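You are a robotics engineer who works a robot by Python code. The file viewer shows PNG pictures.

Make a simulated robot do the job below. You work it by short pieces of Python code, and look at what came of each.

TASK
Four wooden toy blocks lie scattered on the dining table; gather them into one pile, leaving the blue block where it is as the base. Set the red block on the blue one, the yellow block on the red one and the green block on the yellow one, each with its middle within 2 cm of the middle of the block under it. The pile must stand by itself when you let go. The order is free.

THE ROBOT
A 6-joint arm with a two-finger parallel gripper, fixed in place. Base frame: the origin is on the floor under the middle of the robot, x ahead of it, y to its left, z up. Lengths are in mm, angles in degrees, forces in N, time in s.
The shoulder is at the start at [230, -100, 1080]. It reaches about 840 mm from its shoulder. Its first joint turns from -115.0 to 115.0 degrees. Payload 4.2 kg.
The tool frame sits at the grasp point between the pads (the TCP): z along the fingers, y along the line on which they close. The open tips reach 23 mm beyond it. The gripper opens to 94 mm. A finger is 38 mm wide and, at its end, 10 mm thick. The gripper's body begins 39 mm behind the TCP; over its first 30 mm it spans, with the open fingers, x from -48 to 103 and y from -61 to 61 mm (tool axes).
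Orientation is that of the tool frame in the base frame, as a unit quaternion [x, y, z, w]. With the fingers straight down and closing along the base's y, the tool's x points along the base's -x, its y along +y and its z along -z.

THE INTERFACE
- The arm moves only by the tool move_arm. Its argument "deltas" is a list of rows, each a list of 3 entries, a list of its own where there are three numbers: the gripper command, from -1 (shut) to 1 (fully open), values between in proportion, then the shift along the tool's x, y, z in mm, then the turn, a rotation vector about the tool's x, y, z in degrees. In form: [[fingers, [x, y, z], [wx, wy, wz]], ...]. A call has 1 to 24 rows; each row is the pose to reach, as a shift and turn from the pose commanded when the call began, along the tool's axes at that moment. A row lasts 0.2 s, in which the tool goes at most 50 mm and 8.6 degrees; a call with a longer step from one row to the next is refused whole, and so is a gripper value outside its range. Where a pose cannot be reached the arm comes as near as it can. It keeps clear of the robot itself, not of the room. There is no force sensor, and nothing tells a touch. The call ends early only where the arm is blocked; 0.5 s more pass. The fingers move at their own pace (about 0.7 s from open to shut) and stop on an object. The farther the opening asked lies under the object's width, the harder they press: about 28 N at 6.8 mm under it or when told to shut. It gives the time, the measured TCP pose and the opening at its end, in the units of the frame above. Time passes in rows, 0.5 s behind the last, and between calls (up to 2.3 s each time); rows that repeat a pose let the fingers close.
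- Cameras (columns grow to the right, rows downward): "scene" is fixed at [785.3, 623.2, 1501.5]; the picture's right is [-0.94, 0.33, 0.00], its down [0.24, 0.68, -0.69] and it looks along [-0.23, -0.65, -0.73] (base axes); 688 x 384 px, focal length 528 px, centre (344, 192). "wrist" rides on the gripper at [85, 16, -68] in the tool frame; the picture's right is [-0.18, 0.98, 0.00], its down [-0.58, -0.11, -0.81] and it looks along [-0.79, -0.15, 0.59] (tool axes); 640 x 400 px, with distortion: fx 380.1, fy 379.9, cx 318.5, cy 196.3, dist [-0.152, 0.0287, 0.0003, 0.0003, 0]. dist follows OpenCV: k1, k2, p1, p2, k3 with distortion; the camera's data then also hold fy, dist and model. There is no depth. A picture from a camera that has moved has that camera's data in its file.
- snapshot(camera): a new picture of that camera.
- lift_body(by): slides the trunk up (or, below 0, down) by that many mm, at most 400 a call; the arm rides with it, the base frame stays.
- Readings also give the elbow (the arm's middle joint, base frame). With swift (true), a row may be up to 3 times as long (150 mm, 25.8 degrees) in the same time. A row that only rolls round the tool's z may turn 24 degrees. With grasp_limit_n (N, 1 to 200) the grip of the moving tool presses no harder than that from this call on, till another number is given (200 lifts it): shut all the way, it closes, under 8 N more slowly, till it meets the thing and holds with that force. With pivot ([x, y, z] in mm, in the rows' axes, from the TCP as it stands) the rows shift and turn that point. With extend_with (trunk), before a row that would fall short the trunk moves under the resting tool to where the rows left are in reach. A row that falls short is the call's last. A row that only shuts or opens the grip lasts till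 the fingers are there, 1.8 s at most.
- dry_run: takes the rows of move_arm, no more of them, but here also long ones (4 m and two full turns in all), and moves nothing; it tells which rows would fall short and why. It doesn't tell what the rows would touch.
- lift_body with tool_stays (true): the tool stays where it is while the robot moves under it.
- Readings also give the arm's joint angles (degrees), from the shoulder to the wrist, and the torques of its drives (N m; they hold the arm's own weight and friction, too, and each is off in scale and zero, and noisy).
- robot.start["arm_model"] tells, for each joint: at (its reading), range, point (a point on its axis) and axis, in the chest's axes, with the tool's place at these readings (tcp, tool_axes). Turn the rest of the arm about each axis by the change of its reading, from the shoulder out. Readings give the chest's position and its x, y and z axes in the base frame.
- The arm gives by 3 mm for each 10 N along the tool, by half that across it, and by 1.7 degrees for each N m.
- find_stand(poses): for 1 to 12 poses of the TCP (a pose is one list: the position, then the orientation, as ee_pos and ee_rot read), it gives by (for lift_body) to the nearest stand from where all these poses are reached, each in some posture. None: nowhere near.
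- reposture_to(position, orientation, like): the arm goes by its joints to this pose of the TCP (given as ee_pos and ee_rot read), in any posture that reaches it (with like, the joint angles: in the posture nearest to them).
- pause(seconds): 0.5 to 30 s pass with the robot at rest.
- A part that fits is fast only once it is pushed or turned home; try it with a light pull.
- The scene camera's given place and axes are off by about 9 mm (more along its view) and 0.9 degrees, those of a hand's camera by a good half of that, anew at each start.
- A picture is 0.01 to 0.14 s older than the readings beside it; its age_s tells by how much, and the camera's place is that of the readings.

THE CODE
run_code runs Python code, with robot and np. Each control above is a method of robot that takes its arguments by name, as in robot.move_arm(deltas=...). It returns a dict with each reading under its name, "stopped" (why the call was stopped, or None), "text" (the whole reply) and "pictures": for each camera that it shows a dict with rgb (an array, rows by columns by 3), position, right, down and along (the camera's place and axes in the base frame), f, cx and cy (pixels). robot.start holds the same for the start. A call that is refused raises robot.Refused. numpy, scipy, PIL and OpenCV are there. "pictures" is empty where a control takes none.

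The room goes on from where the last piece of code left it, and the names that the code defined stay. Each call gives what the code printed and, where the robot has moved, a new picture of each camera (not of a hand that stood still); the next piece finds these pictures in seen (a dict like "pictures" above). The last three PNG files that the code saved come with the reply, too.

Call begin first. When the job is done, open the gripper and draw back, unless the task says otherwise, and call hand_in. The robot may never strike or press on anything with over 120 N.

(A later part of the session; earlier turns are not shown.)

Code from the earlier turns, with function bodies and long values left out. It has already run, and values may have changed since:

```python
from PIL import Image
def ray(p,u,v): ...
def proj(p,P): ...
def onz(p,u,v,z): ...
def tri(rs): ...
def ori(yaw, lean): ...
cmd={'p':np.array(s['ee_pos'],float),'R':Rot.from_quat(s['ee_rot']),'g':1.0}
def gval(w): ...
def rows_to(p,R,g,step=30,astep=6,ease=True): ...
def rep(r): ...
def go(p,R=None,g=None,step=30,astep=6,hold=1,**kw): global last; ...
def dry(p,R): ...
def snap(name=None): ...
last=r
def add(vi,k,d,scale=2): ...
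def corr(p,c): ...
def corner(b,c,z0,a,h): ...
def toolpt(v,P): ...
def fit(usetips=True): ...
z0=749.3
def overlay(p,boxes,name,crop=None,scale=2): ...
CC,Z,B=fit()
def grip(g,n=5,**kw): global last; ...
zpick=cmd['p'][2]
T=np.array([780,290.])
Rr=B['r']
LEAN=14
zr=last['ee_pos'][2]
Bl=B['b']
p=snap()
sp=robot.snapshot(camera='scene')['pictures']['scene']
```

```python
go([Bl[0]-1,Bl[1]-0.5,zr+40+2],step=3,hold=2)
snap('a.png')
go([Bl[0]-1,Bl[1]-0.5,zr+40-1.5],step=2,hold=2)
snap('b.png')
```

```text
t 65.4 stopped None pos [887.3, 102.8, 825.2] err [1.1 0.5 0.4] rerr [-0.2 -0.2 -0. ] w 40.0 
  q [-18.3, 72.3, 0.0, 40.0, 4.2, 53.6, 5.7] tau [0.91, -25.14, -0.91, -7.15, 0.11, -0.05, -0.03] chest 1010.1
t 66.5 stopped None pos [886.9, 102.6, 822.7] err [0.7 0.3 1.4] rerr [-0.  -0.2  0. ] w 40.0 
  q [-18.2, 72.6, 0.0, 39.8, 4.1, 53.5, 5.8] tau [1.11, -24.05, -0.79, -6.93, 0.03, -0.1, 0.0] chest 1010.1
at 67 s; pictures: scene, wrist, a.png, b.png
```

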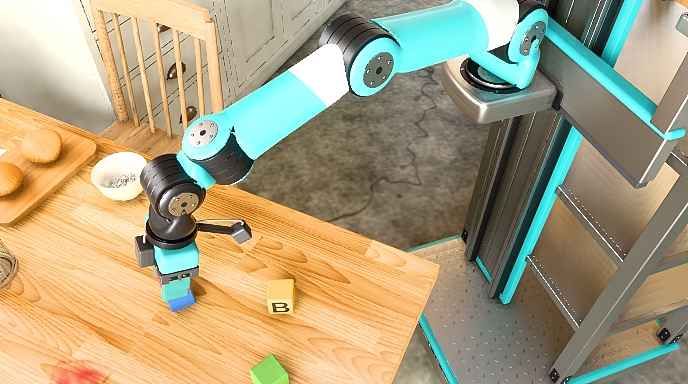

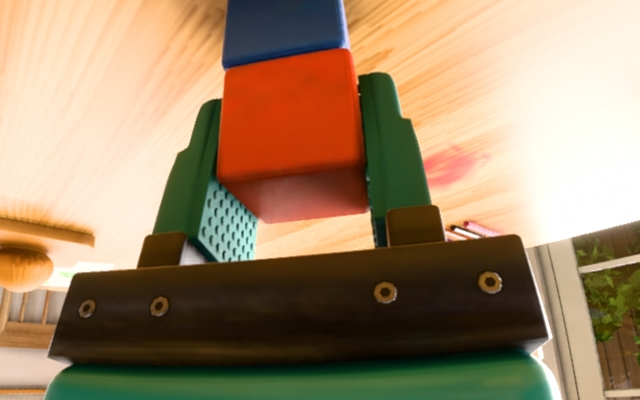

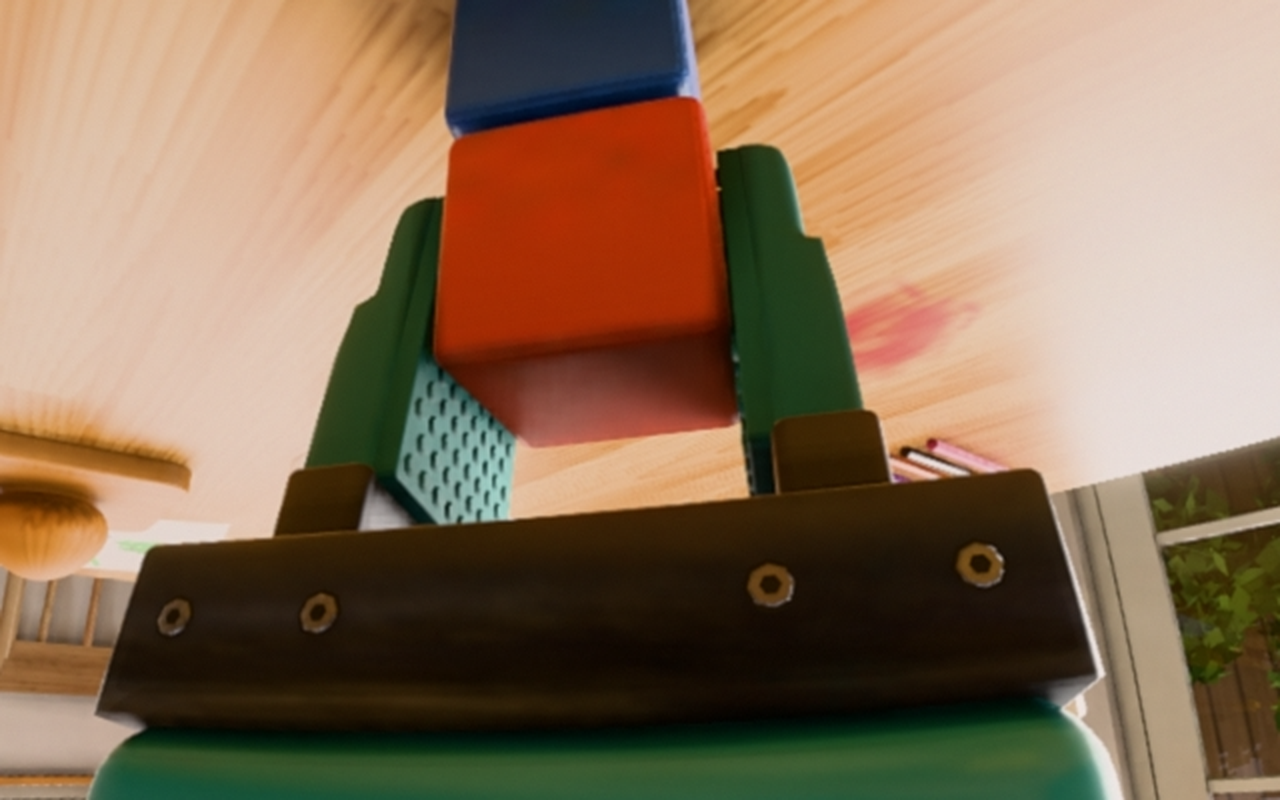

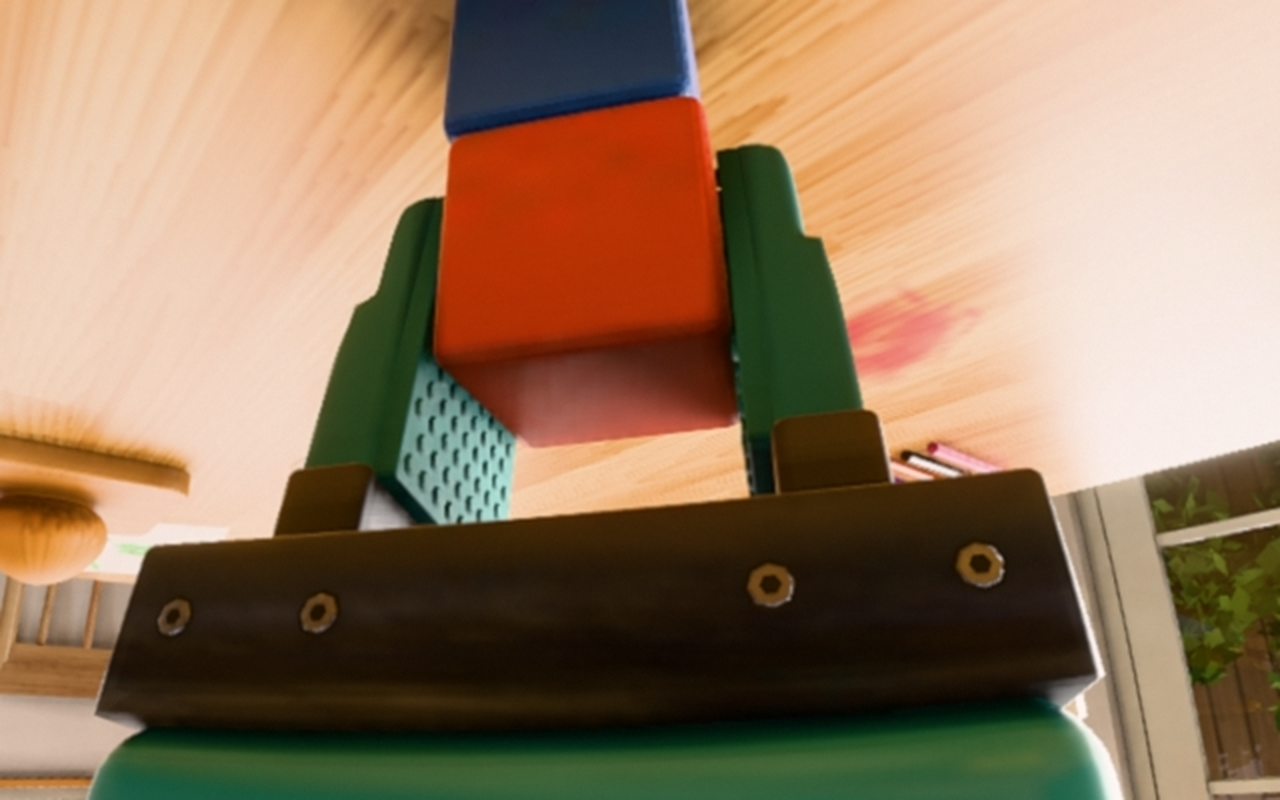

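```python
grip(gval(43.5),4);snap('a.png')
grip(gval(47.5),3);snap('b.png')
grip(gval(52),3);grip(gval(64),3);snap('c.png')
```

```text
t 67.7 stopped None pos [889.0, 103.6, 823.0] err [2.8 1.3 1.7] rerr [-0.  -0.2  0. ] w 43.3 
  q [-18.2, 72.8, 0.0, 39.6, 4.0, 53.6, 5.8] tau [0.87, -24.39, -0.84, -7.11, 0.08, -0.1, -0.03] chest 1010.1
t 68.7 stopped None pos [889.0, 103.6, 822.8] err [2.8 1.3 1.5] rerr [-0.  -0.2  0. ] w 47.1 
  q [-18.2, 72.8, 0.0, 39.6, 4.0, 53.6, 5.8] tau [0.68, -24.74, -0.78, -7.03, 0.06, -0.12, -0.03] chest 1010.1
t 69.7 stopped None pos [889.1, 103.6, 822.7] err [2.9 1.3 1.4] rerr [-0.  -0.2  0. ] w 52.2 
  q [-18.2, 72.8, 0.0, 39.5, 4.0, 53.7, 5.8] tau [0.87, -24.66, -0.79, -7.2, 0.08, -0.1, -0.03] chest 1010.1
t 70.7 stopped None pos [889.1, 103.6, 822.5] err [2.9 1.3 1.2] rerr [-0.  -0.2  0. ] w 64.4 
  q [-18.2, 72.9, 0.0, 39.5, 4.0, 53.7, 5.8] tau [0.84, -24.73, -0.84, -7.14, 0.08, -0.1, -0.02] chest 1010.1
at 71 s; pictures: scene, wrist, a.png, b.png, c.png
```

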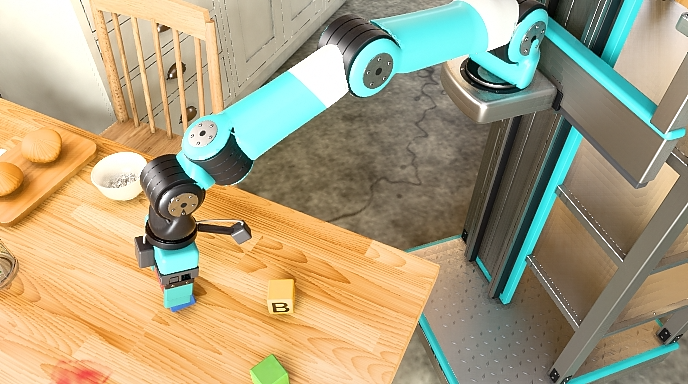

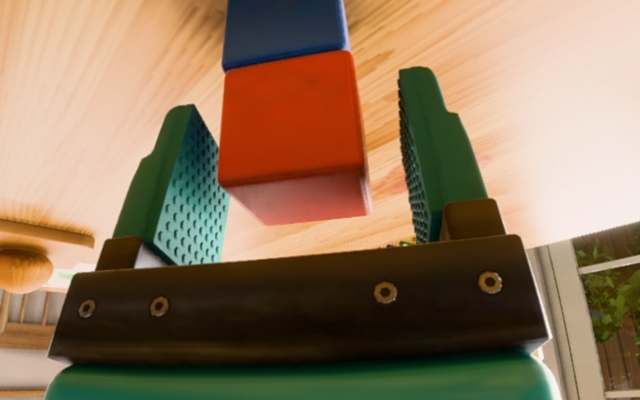

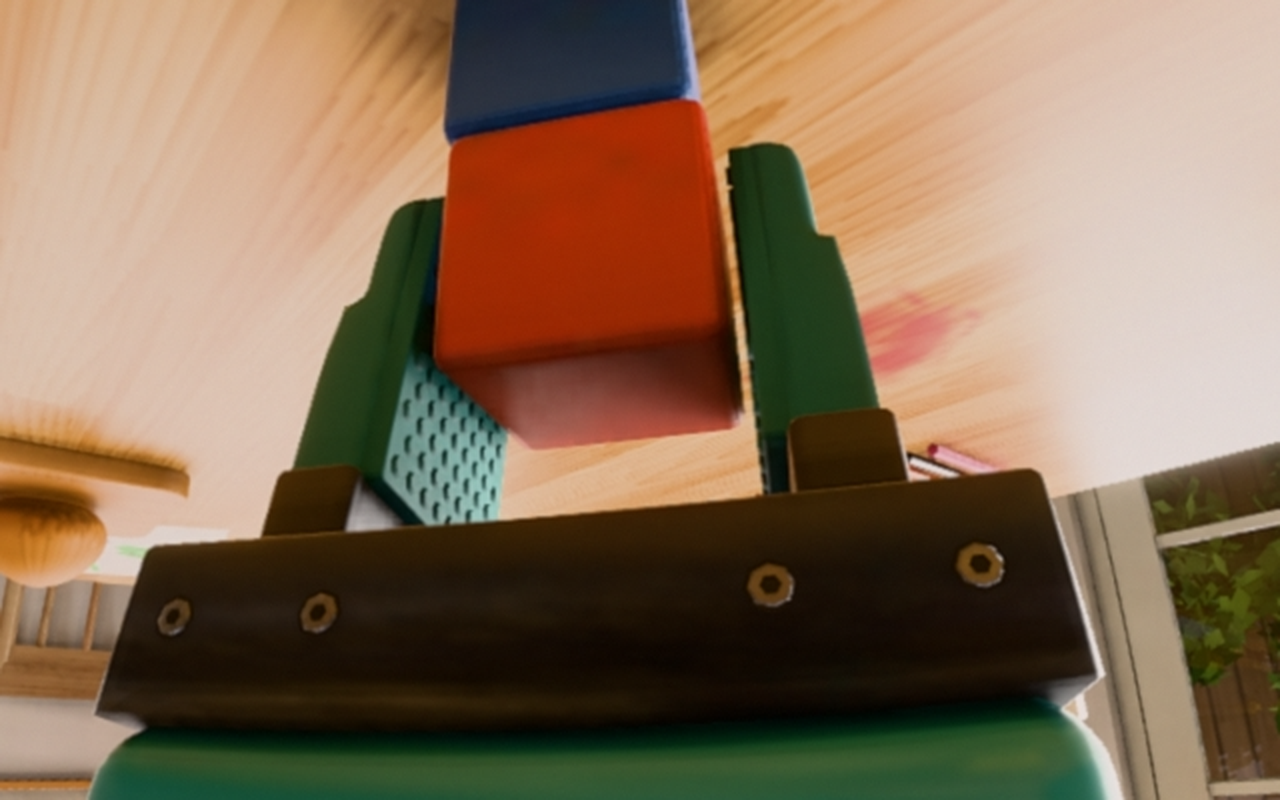

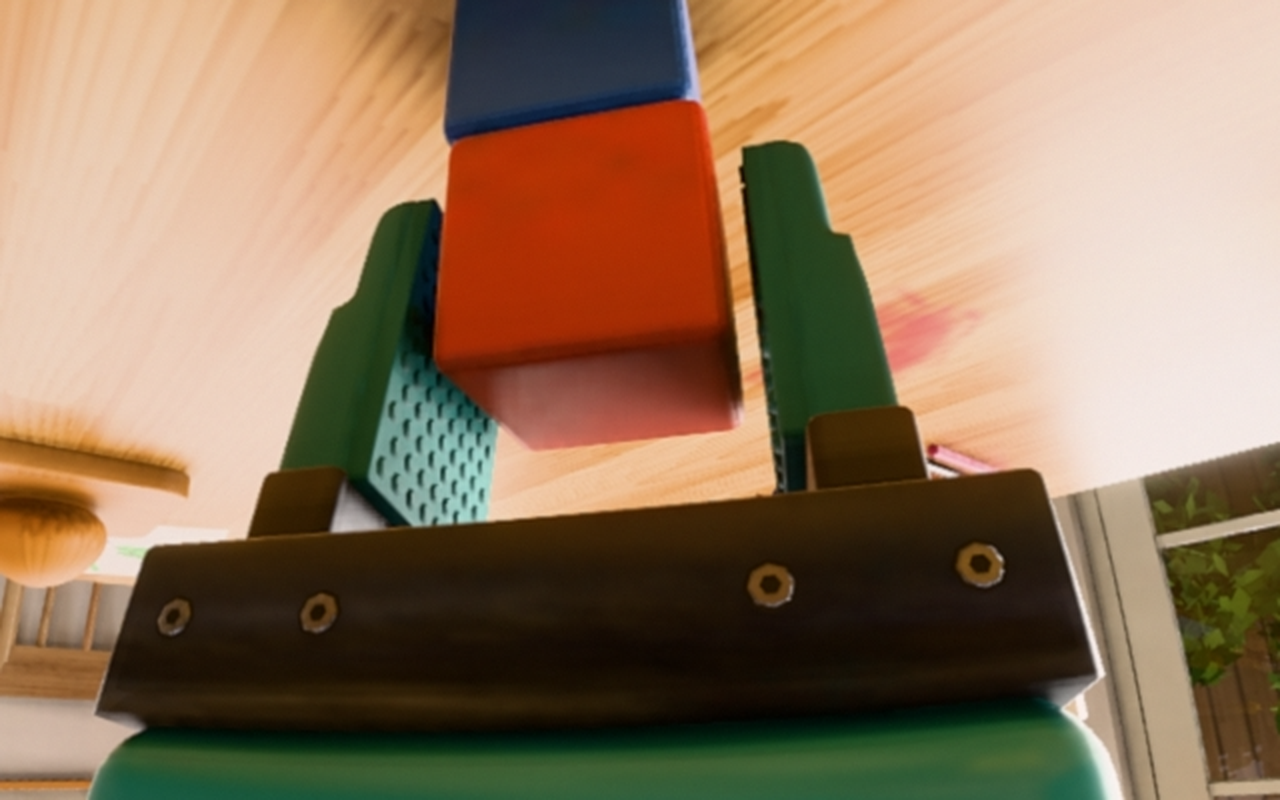

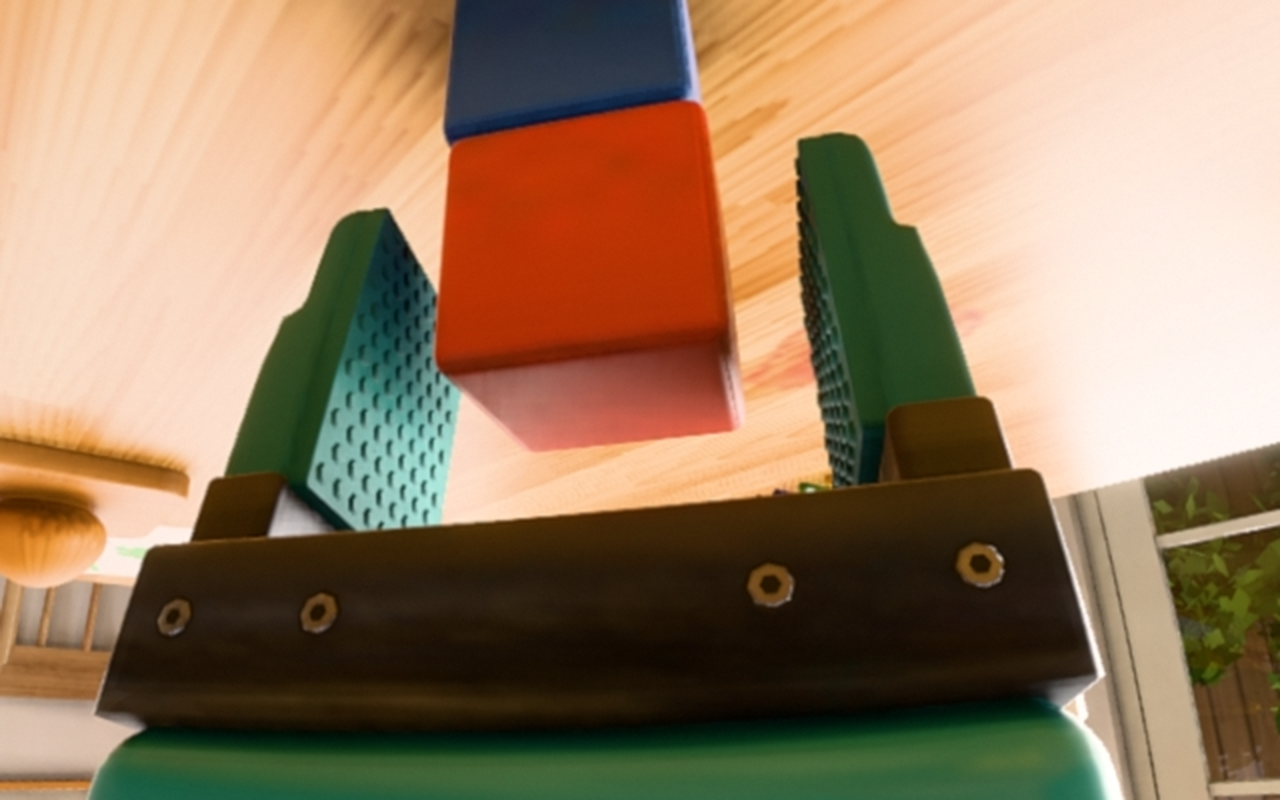

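```python
go(cmd['p']+[-10,-2,70],step=15)
Y=B['y']
go([Y[0]-10,Y[1]+3,zpick+100],ori(Y[2],LEAN),step=25)
go([Y[0]-1,Y[1],zpick+45],step=15,hold=2)
p=snap();overlay(p,[(B['y'],z0-.5),(Bl,z0-.5),(Bl,z0+39.5)],'a.png')
```

```text
t 72.8 stopped None pos [877.3, 100.3, 892.9] err [ 1.1 -0.   1.6] rerr [-0.  -0.2  0. ] w 64.4 
  q [-18.3, 63.6, 0.0, 45.6, 4.3, 56.8, 5.5] tau [1.09, -23.67, -0.85, -7.49, 0.12, -0.01, -0.05] chest 1010.1
t 75.6 stopped None pos [724.2, 167.0, 883.9] err [1.3 1.4 1.6] rerr [-0.1  0.1  0.1] w 64.4 
  q [-33.6, 45.6, 0.0, 85.2, 13.7, 39.4, 40.3] tau [1.14, -19.67, -0.78, -6.28, 0.25, -0.01, -0.08] chest 1010.1
t 77.3 stopped None pos [734.0, 160.7, 829.8] err [ 2.1 -1.9  2.5] rerr [-0.   0.2  0. ] w 64.4 
  q [-32.3, 51.7, 0.0, 84.3, 12.5, 34.1, 40.7] tau [0.67, -21.52, -0.89, -5.59, 0.37, -0.04, -0.02] chest 1010.1
at 77 s; pictures: scene, wrist, a.png
```

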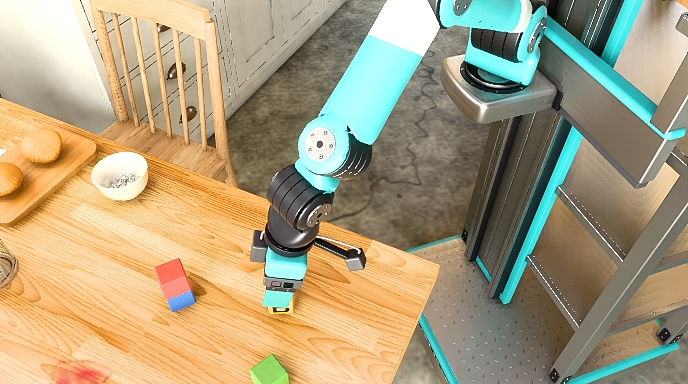

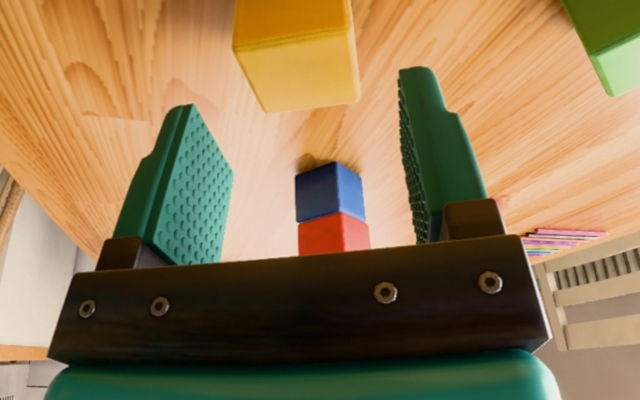

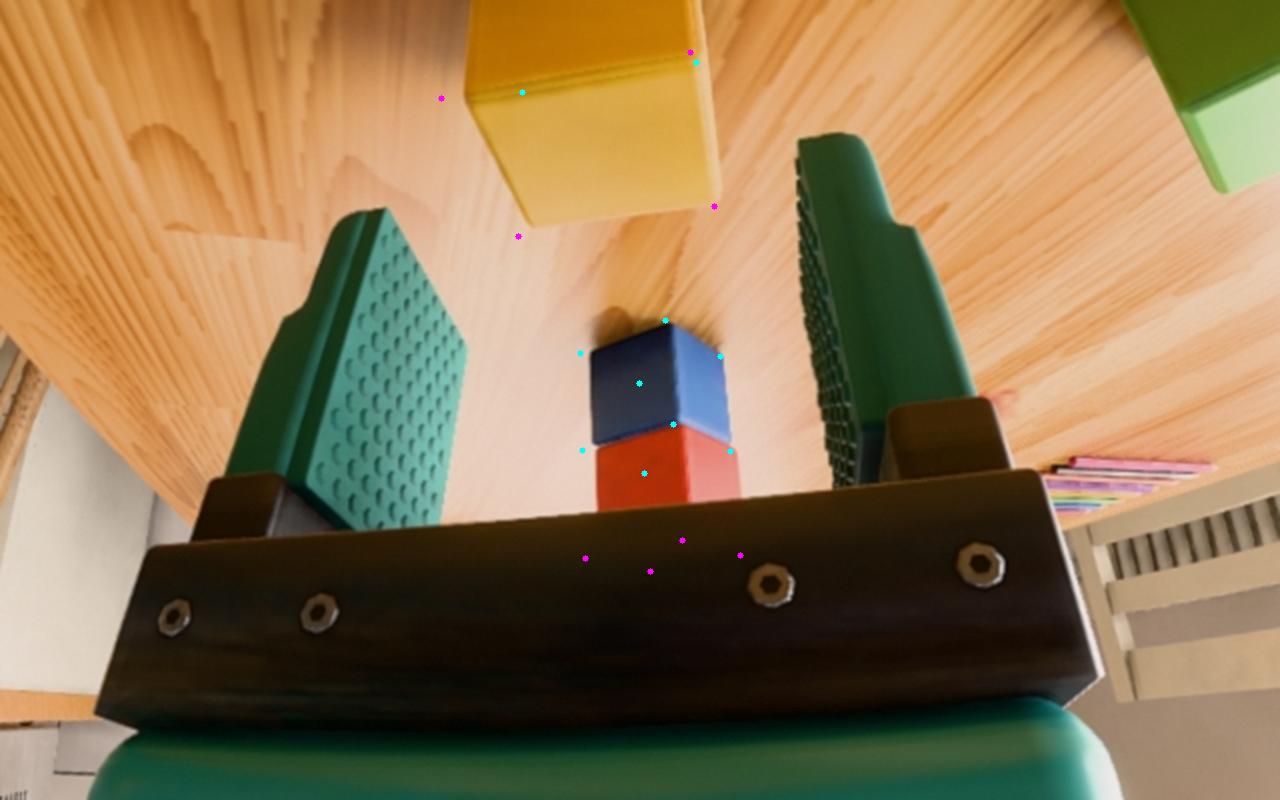

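```python
go([Y[0]-1,Y[1]+1.5,zpick+14],step=10)
go([Y[0]-1,Y[1]+1.5,zpick-0.8],step=6,hold=2)
p=snap();overlay(p,[(B['y'],z0-.5)],'a.png')
grip(-1,6,grasp_limit_n=12)
py=snap('b.png');zy=last['ee_pos'][2]
```

```text
t 79.0 stopped None pos [732.2, 163.3, 795.8] err [ 0.3 -0.8 -0.5] rerr [-0.   0.2  0. ] w 64.4 
  q [-32.6, 55.4, 0.0, 83.9, 12.2, 31.0, 41.8] tau [0.68, -21.01, -0.79, -5.7, 0.32, -0.08, -0.01] chest 1010.1
t 80.5 stopped None pos [733.5, 164.0, 781.4] err [ 1.6 -0.1 -0.1] rerr [-0.   0.2  0. ] w 64.4 
  q [-32.5, 57.2, 0.0, 83.2, 12.0, 29.9, 42.0] tau [0.65, -21.0, -0.94, -5.13, 0.37, -0.11, 0.0] chest 1010.1
t 83.3 stopped None pos [733.7, 163.9, 781.6] err [ 1.8 -0.2  0.1] rerr [-0.   0.2  0. ] w 39.7 
  q [-32.5, 57.2, 0.0, 83.1, 12.0, 30.0, 42.0] tau [0.81, -21.49, -0.87, -5.49, 0.39, -0.05, -0.02] chest 1010.1
at 83 s; pictures: scene, wrist, a.png, b.png
```

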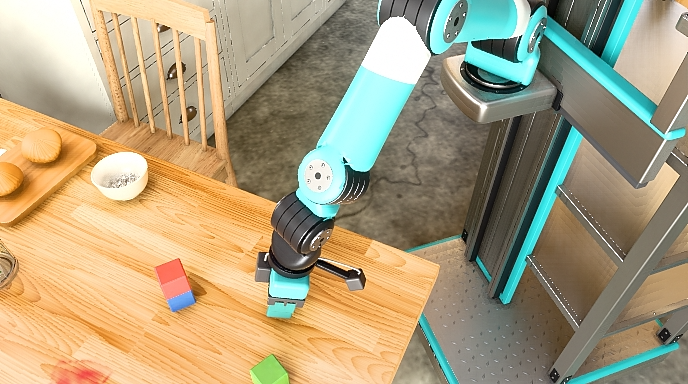

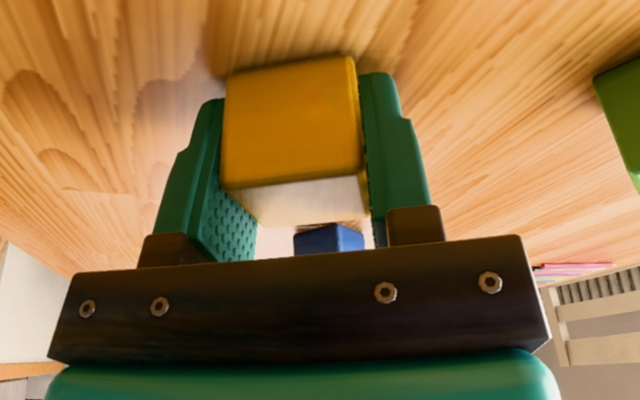

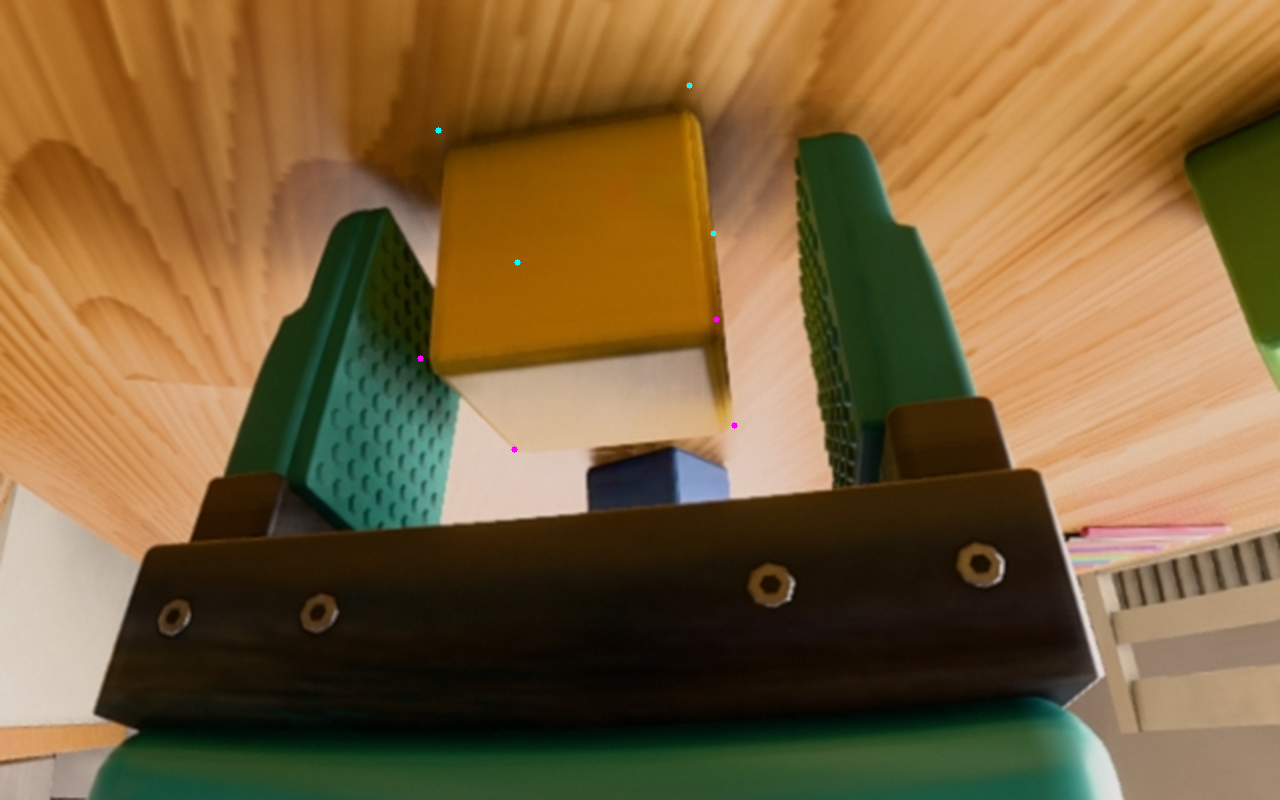

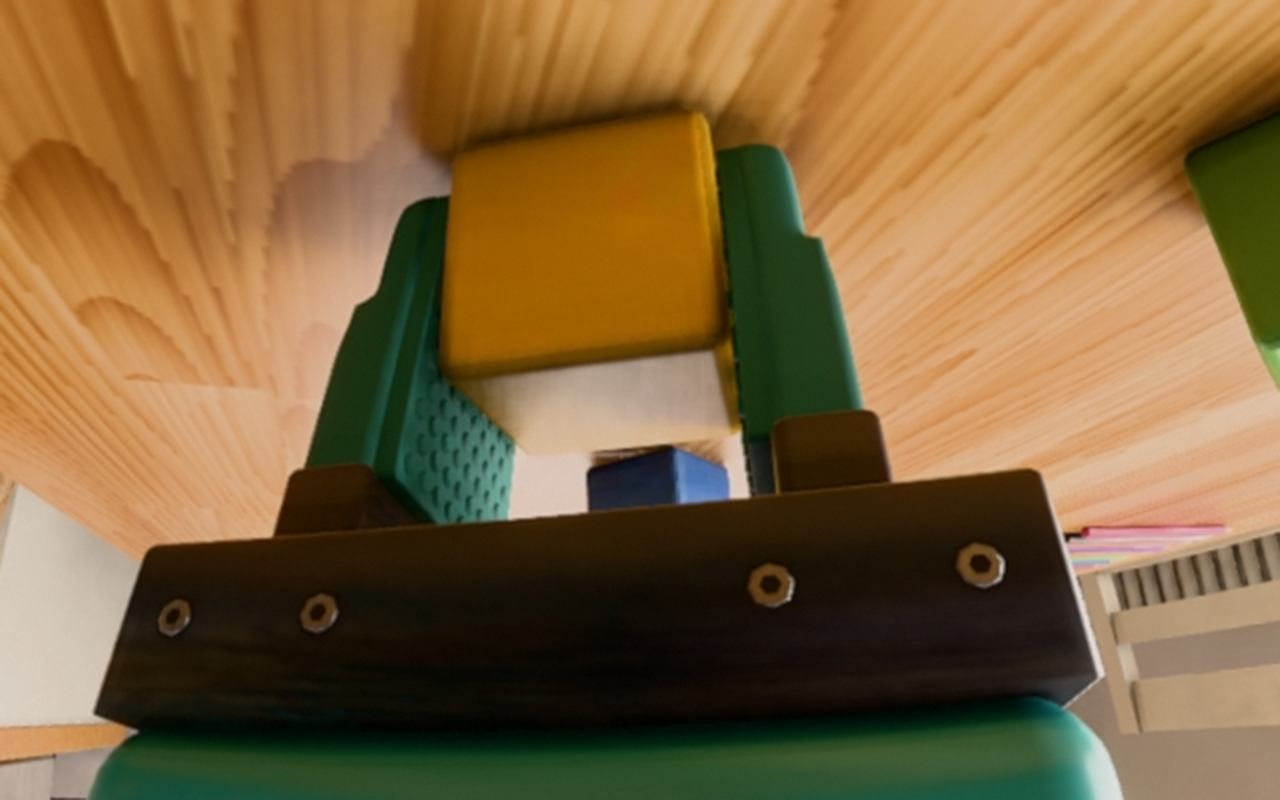

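```python
go(cmd['p']+[0,0,125],step=22)
PX=np.array([Bl[0]-2.3,Bl[1]-0.3])
go([*PX,zy+80+45],ori(Bl[2],LEAN),step=22)
go([*PX,zy+80+12],step=10,hold=2)
p=snap();overlay(p,[(Bl,z0+39.5)],'a.png')
go([*PX,zy+80+3],step=3,hold=2)
snap('b.png')
```

```text
t 85.4 stopped None pos [734.0, 162.1, 907.5] err [ 2.1 -2.   1. ] rerr [-0.   0.2  0. ] w 39.7 
  q [-32.6, 44.1, 0.0, 82.8, 14.2, 42.9, 38.4] tau [1.2, -19.99, -0.83, -6.6, 0.41, -0.01, -0.03] chest 1010.1
t 88.3 stopped None pos [887.3, 101.7, 906.2] err [ 2.4 -0.8 -0.4] rerr [-0.1  0.3  0.2] w 39.7 
  q [-18.3, 66.4, 0.0, 37.2, 5.0, 62.7, 4.4] tau [1.0, -24.49, -0.89, -7.72, -0.01, -0.05, -0.01] chest 1010.1
t 90.0 stopped None pos [886.2, 102.3, 874.1] err [ 1.3 -0.2  0.5] rerr [-0.1  0.3  0.2] w 39.7 
  q [-18.2, 67.9, 0.0, 40.2, 4.3, 58.1, 5.2] tau [0.83, -24.88, -0.93, -7.46, 0.09, -0.07, -0.04] chest 1010.1
t 91.5 stopped None pos [886.7, 101.9, 865.9] err [ 1.8 -0.6  1.3] rerr [-0.1  0.2  0.2] w 39.7 
  q [-18.2, 69.0, 0.0, 39.5, 4.3, 57.8, 5.2] tau [0.93, -24.71, -0.81, -7.41, 0.09, -0.1, -0.02] chest 1010.1
at 92 s; pictures: scene, wrist, a.png, b.png
```

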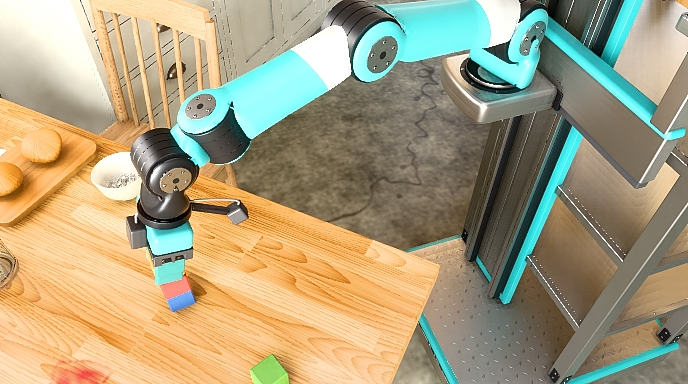

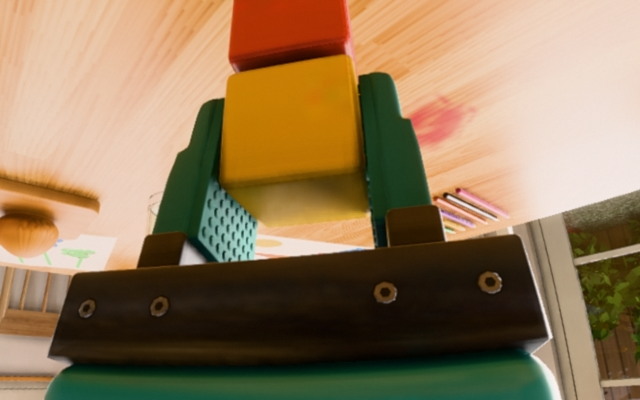

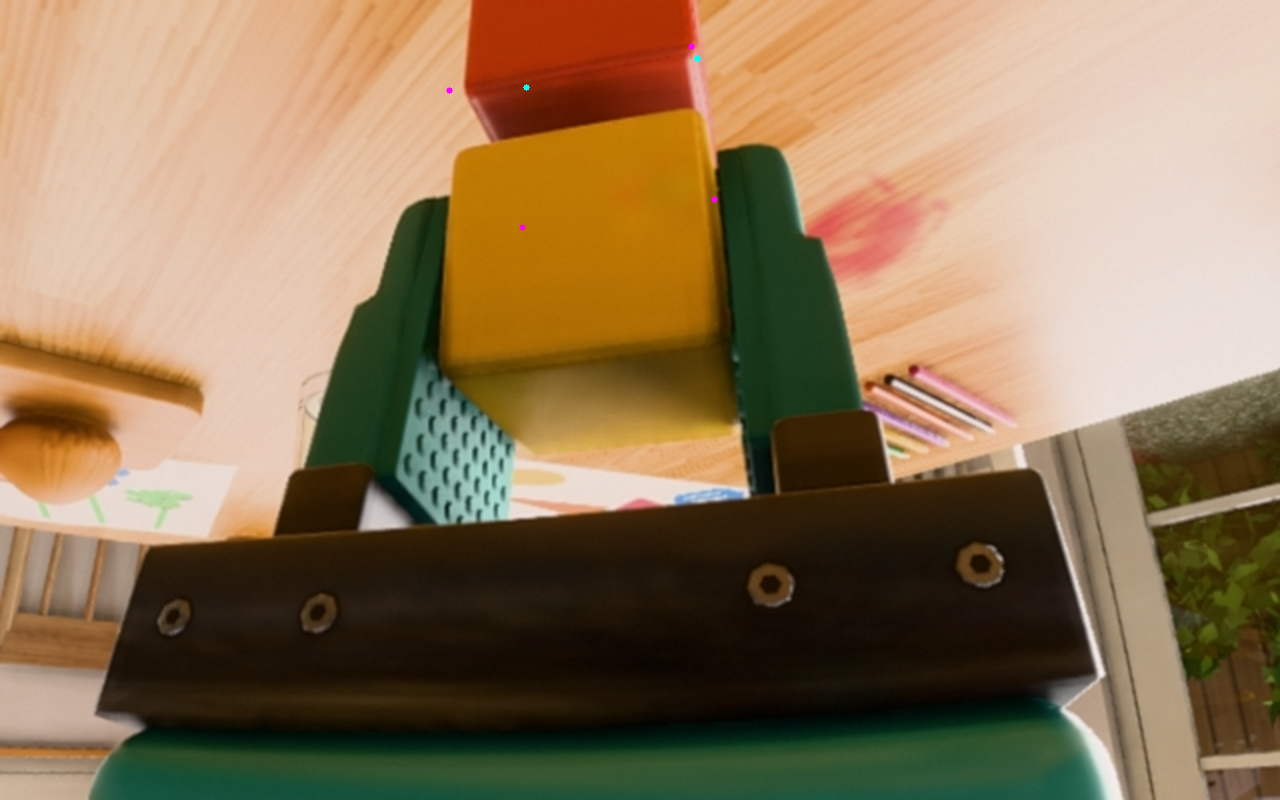

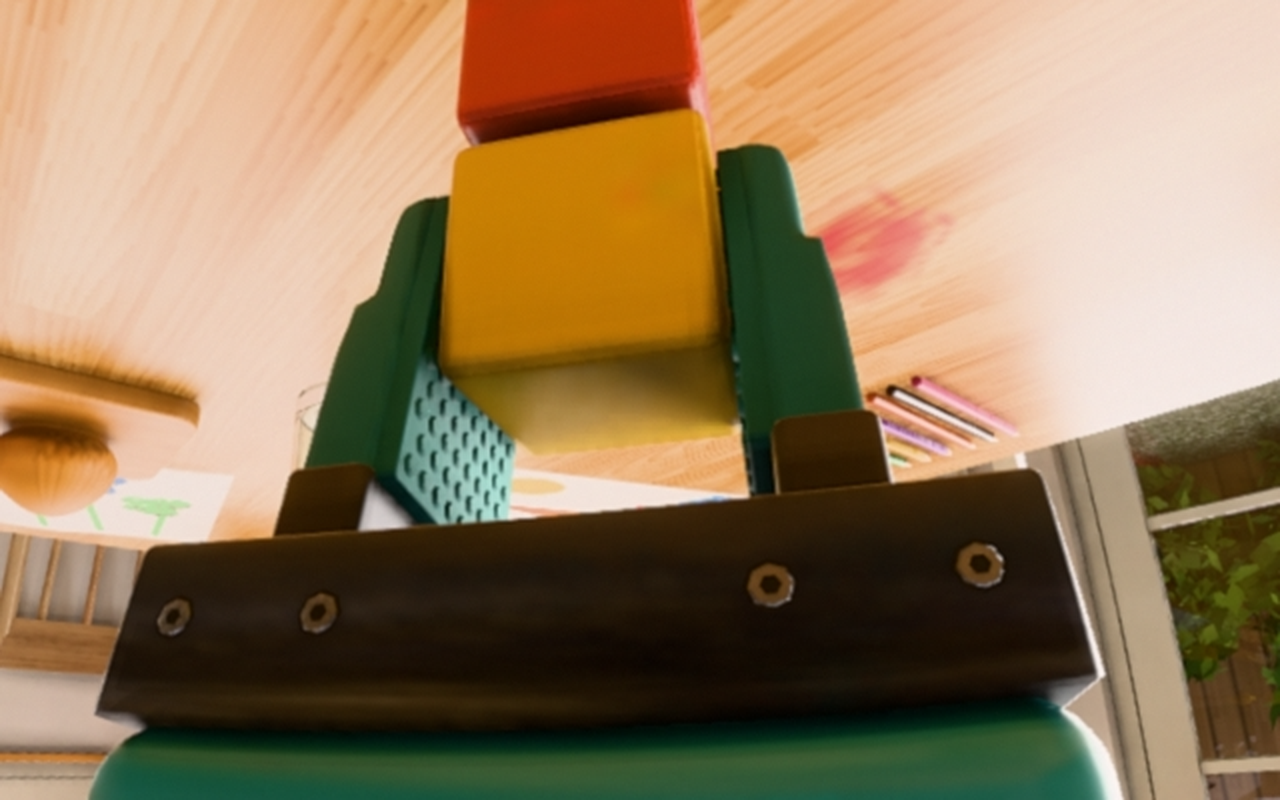

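```python
go([*PX,zy+80-1.3],step=2,hold=2)
snap('a.png')
```

```text
t 93.0 stopped None pos [886.7, 101.5, 860.6] err [ 1.8 -1.   0.3] rerr [-0.1  0.2  0.2] w 39.7 
  q [-18.1, 69.1, 0.0, 39.8, 4.1, 57.2, 5.3] tau [0.95, -24.45, -0.9, -6.92, 0.12, -0.08, -0.02] chest 1010.1
at 93 s; pictures: scene, wrist, a.png
```

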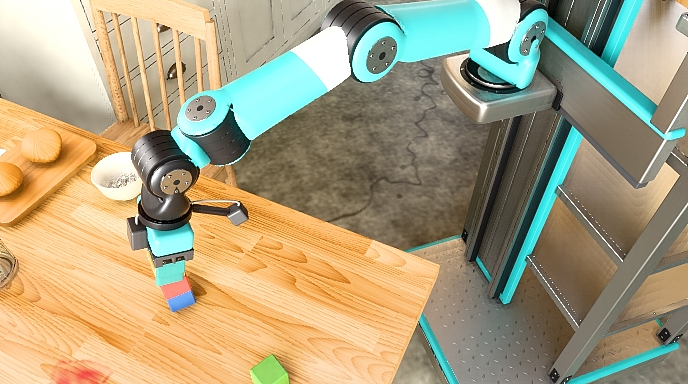

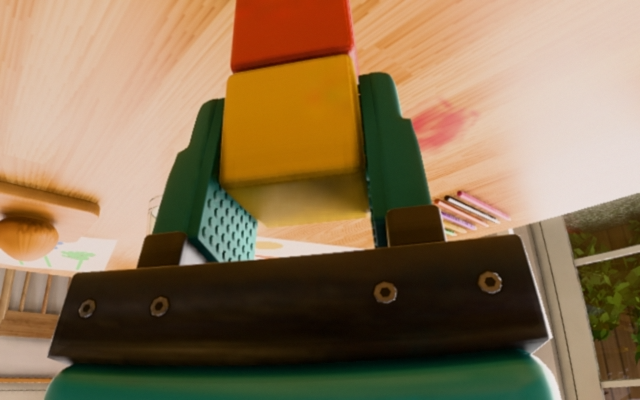

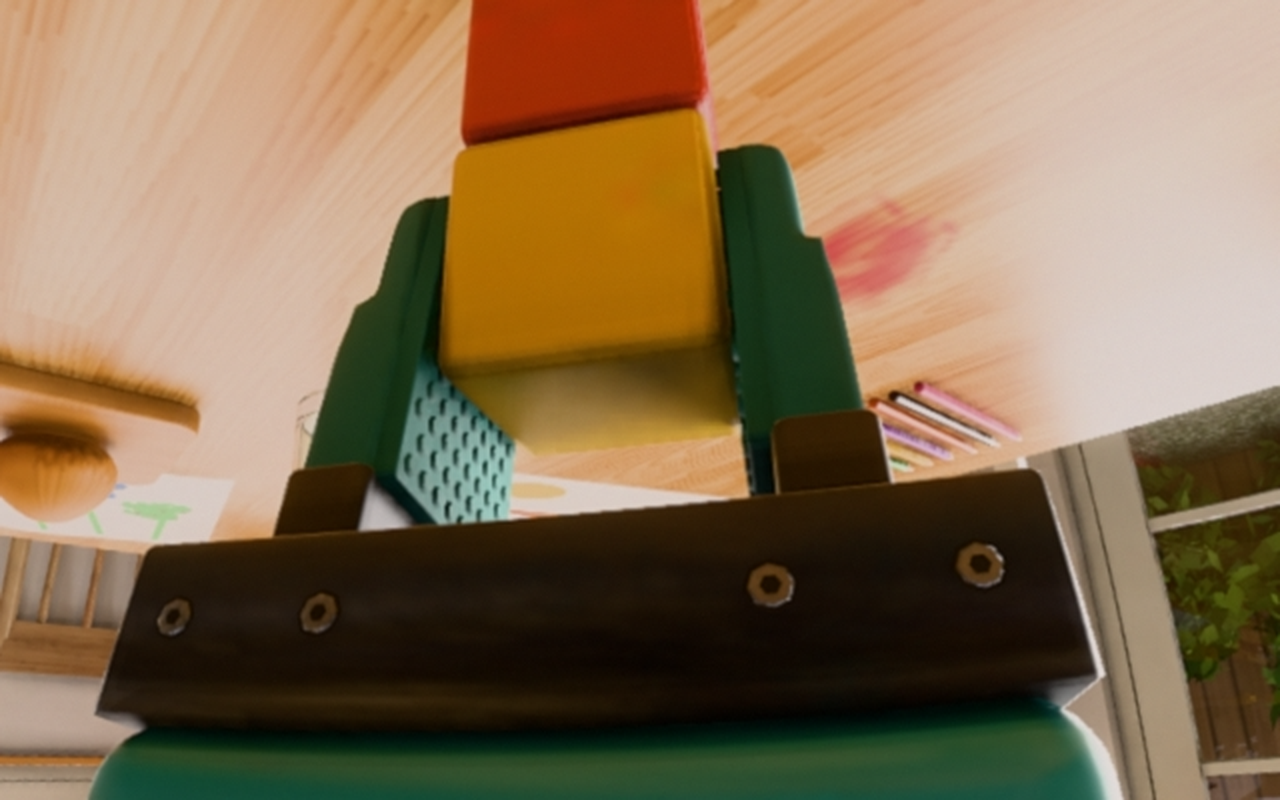

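```python
grip(gval(43.5),4);grip(gval(47.5),3);grip(gval(52),3);grip(gval(64),3);snap('a.png')
go(cmd['p']+[-10,-2,65],step=15)
G2=np.array([781.8,286.2,20])
go([G2[0]-10,G2[1]-3,915],ori(G2[2],LEAN),step=25)
go([G2[0]-1,G2[1],zpick+45],step=18,hold=2)
p=snap();overlay(p,[(G2,z0-.5)],'b.png')
```

```text
t 94.0 stopped None pos [886.8, 101.5, 860.4] err [ 1.9 -1.   0.1] rerr [-0.1  0.2  0.2] w 43.6 
  q [-18.1, 69.2, 0.0, 39.8, 4.1, 57.3, 5.3] tau [0.89, -24.6, -0.85, -7.17, 0.07, -0.09, -0.03] chest 1010.1
t 94.8 stopped None pos [885.5, 102.6, 860.5] err [0.6 0.1 0.2] rerr [-0.1  0.2  0.2] w 47.6 
  q [-18.1, 68.9, 0.0, 40.3, 4.1, 57.0, 5.4] tau [0.95, -24.53, -0.92, -7.38, 0.07, -0.09, -0.03] chest 1010.1
t 96.2 stopped None pos [885.6, 102.6, 860.4] err [0.7 0.1 0.1] rerr [0.  0.2 0.2] w 51.8 
  q [-18.1, 69.0, 0.0, 40.3, 4.1, 57.0, 5.4] tau [0.76, -24.57, -0.81, -7.24, 0.06, -0.11, -0.02] chest 1010.1
t 97.2 stopped None pos [885.7, 102.6, 860.3] err [ 0.8  0.1 -0. ] rerr [0.  0.2 0.2] w 63.5 
  q [-18.1, 69.0, 0.0, 40.3, 4.1, 57.0, 5.4] tau [0.82, -24.55, -0.9, -7.24, 0.06, -0.1, -0.03] chest 1010.1
t 99.2 stopped None pos [876.0, 101.0, 926.6] err [1.1 0.5 1.3] rerr [0.  0.2 0.2] w 63.5 
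  q [-18.4, 61.6, 0.0, 43.6, 4.7, 61.0, 4.9] tau [0.7, -23.54, -0.88, -7.26, 0.12, -0.02, -0.04] chest 1010.1
t 102.5 stopped None pos [773.3, 285.3, 914.7] err [ 1.5  2.1 -0.3] rerr [-0.1 -0.1 -0.2] w 63.5 
  q [-37.4, 59.8, 0.0, 49.6, 7.9, 57.0, 10.4] tau [0.93, -23.87, -0.83, -7.02, 0.07, -0.14, 0.01] chest 1010.1
t 104.5 stopped None pos [781.8, 285.9, 825.9] err [ 1.  -0.3 -1.4] rerr [-0.1 -0.1 -0.2] w 63.5 
  q [-36.8, 68.5, 0.0, 48.1, 6.4, 49.8, 11.6] tau [0.72, -24.57, -0.86, -6.77, 0.09, -0.12, -0.01] chest 1010.1
at 105 s; pictures: scene, wrist, a.png, b.png
```

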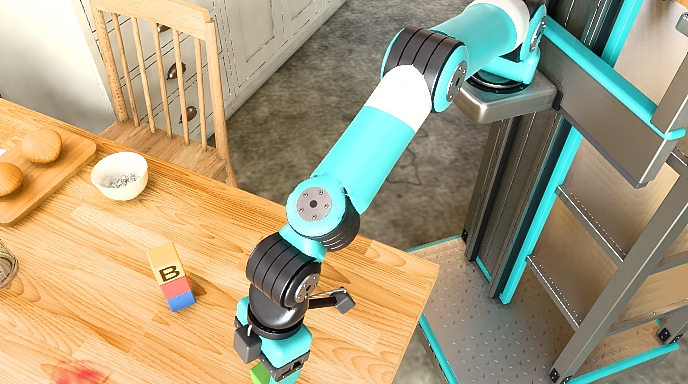

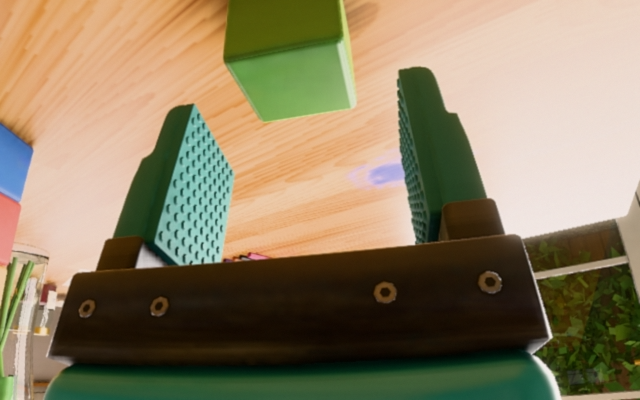

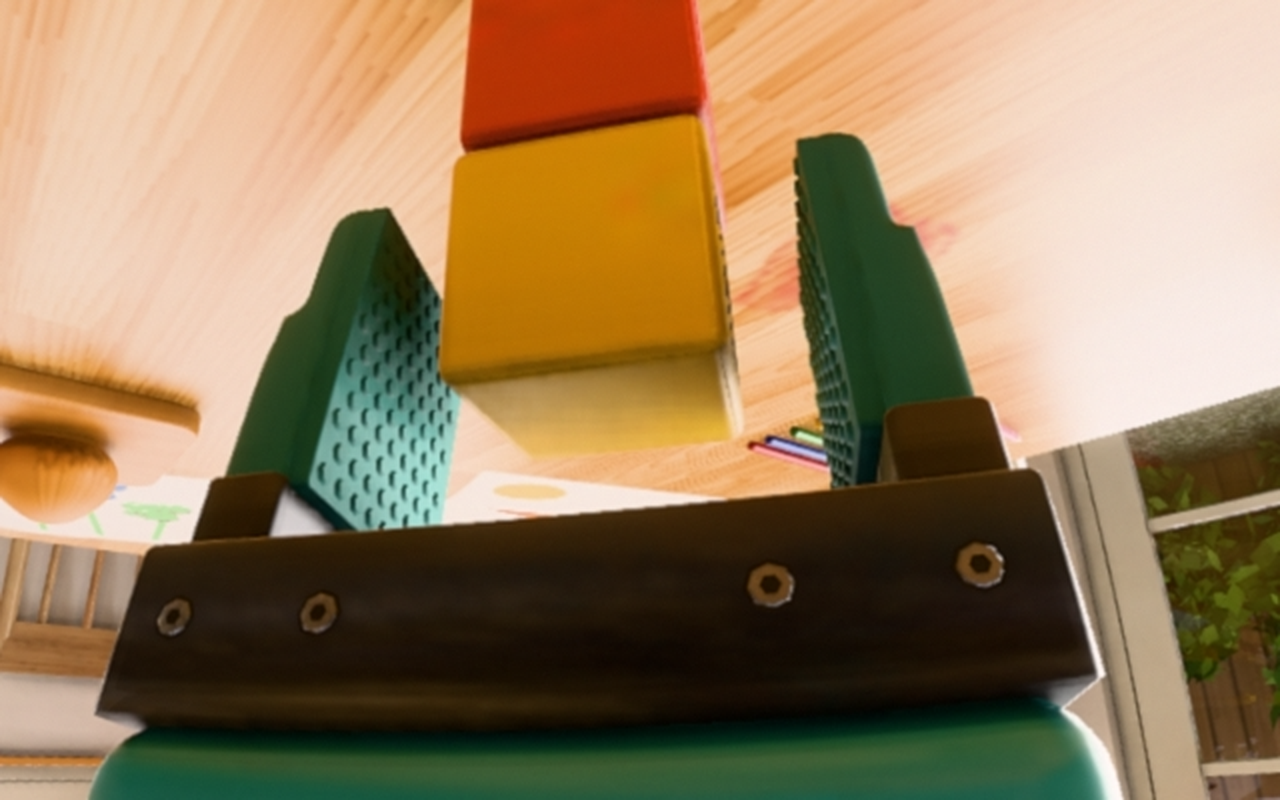

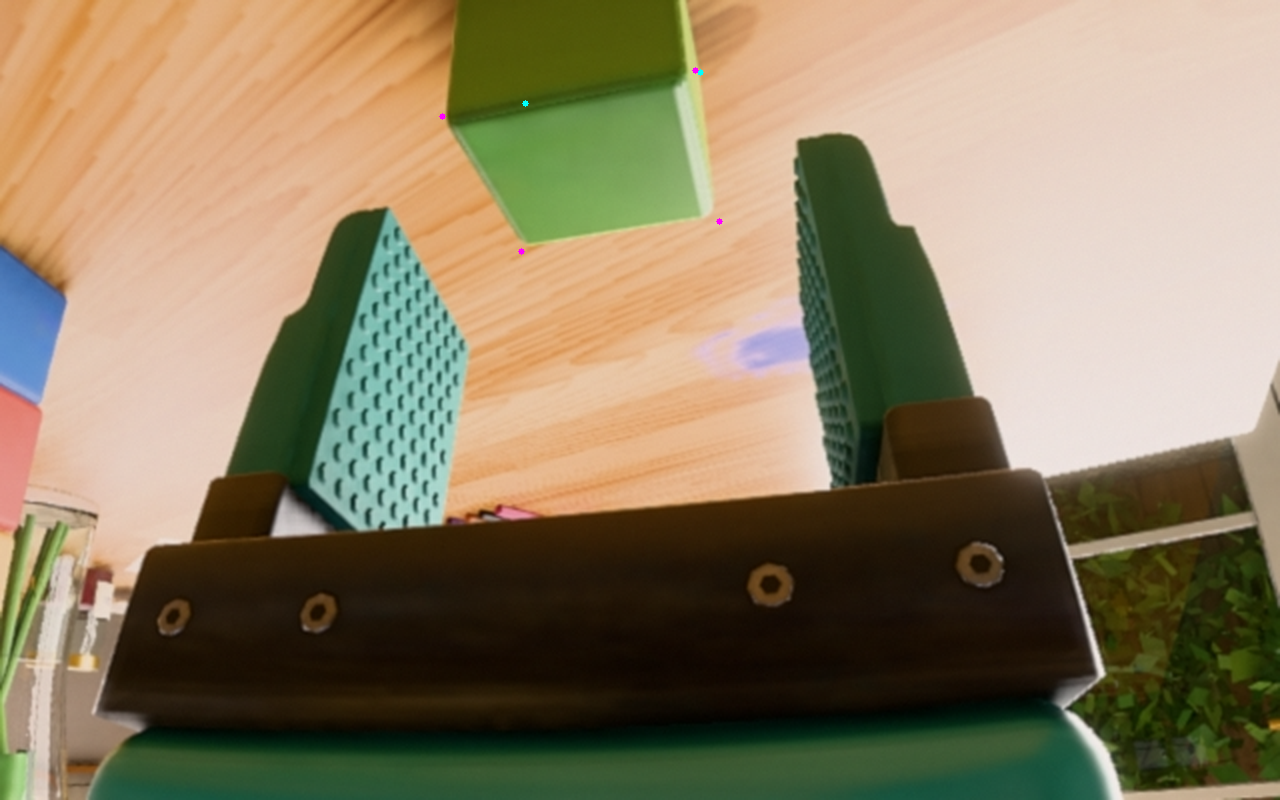

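```python
go([G2[0]-0.5,G2[1],zpick+14],step=10)
go([G2[0]-0.5,G2[1],zpick-0.3],step=6,hold=2)
grip(-1,6,grasp_limit_n=12)
pg=snap('a.png');zg=last['ee_pos'][2]
dry([*PX,zg+120+40],ori(Bl[2],LEAN));dry([G2[0]-5,G2[1]-3,zg+120+40],ori(20,LEAN));dry([PX[0]-12,PX[1]-2,zg+120+70],ori(Bl[2],LEAN))
```

```text
t 106.1 stopped None pos [782.6, 284.8, 797.9] err [ 1.3 -1.4  1.6] rerr [-0.1 -0.1 -0.2] w 63.5 
  q [-36.7, 71.4, 0.0, 47.4, 6.1, 47.5, 11.8] tau [0.91, -24.65, -0.72, -6.94, 0.15, -0.17, -0.02] chest 1010.1
t 107.5 stopped None pos [782.9, 286.6, 783.3] err [1.6 0.4 1.3] rerr [-0.1 -0.1 -0.2] w 63.5 
  q [-36.7, 73.0, 0.0, 46.7, 6.0, 46.6, 12.0] tau [0.78, -24.84, -0.87, -6.64, 0.13, -0.06, -0.04] chest 1010.1
t 110.1 stopped None pos [782.6, 286.8, 783.1] err [1.3 0.6 1.1] rerr [-0.1 -0.1 -0.2] w 39.6 
  q [-36.7, 73.0, 0.0, 46.8, 6.0, 46.5, 12.0] tau [0.8, -24.24, -0.85, -6.81, 0.14, -0.12, -0.02] chest 1010.1
[np.float64(884.9190520245846), np.float64(102.50212759409324), 943.1] every row is in reach
[np.float64(776.8), np.float64(283.2), 943.1] every row is in reach
[np.float64(872.9190520245846), np.float64(100.50212759409324), 973.1] every row is in reach
at 110 s; pictures: scene, wrist, a.png
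```

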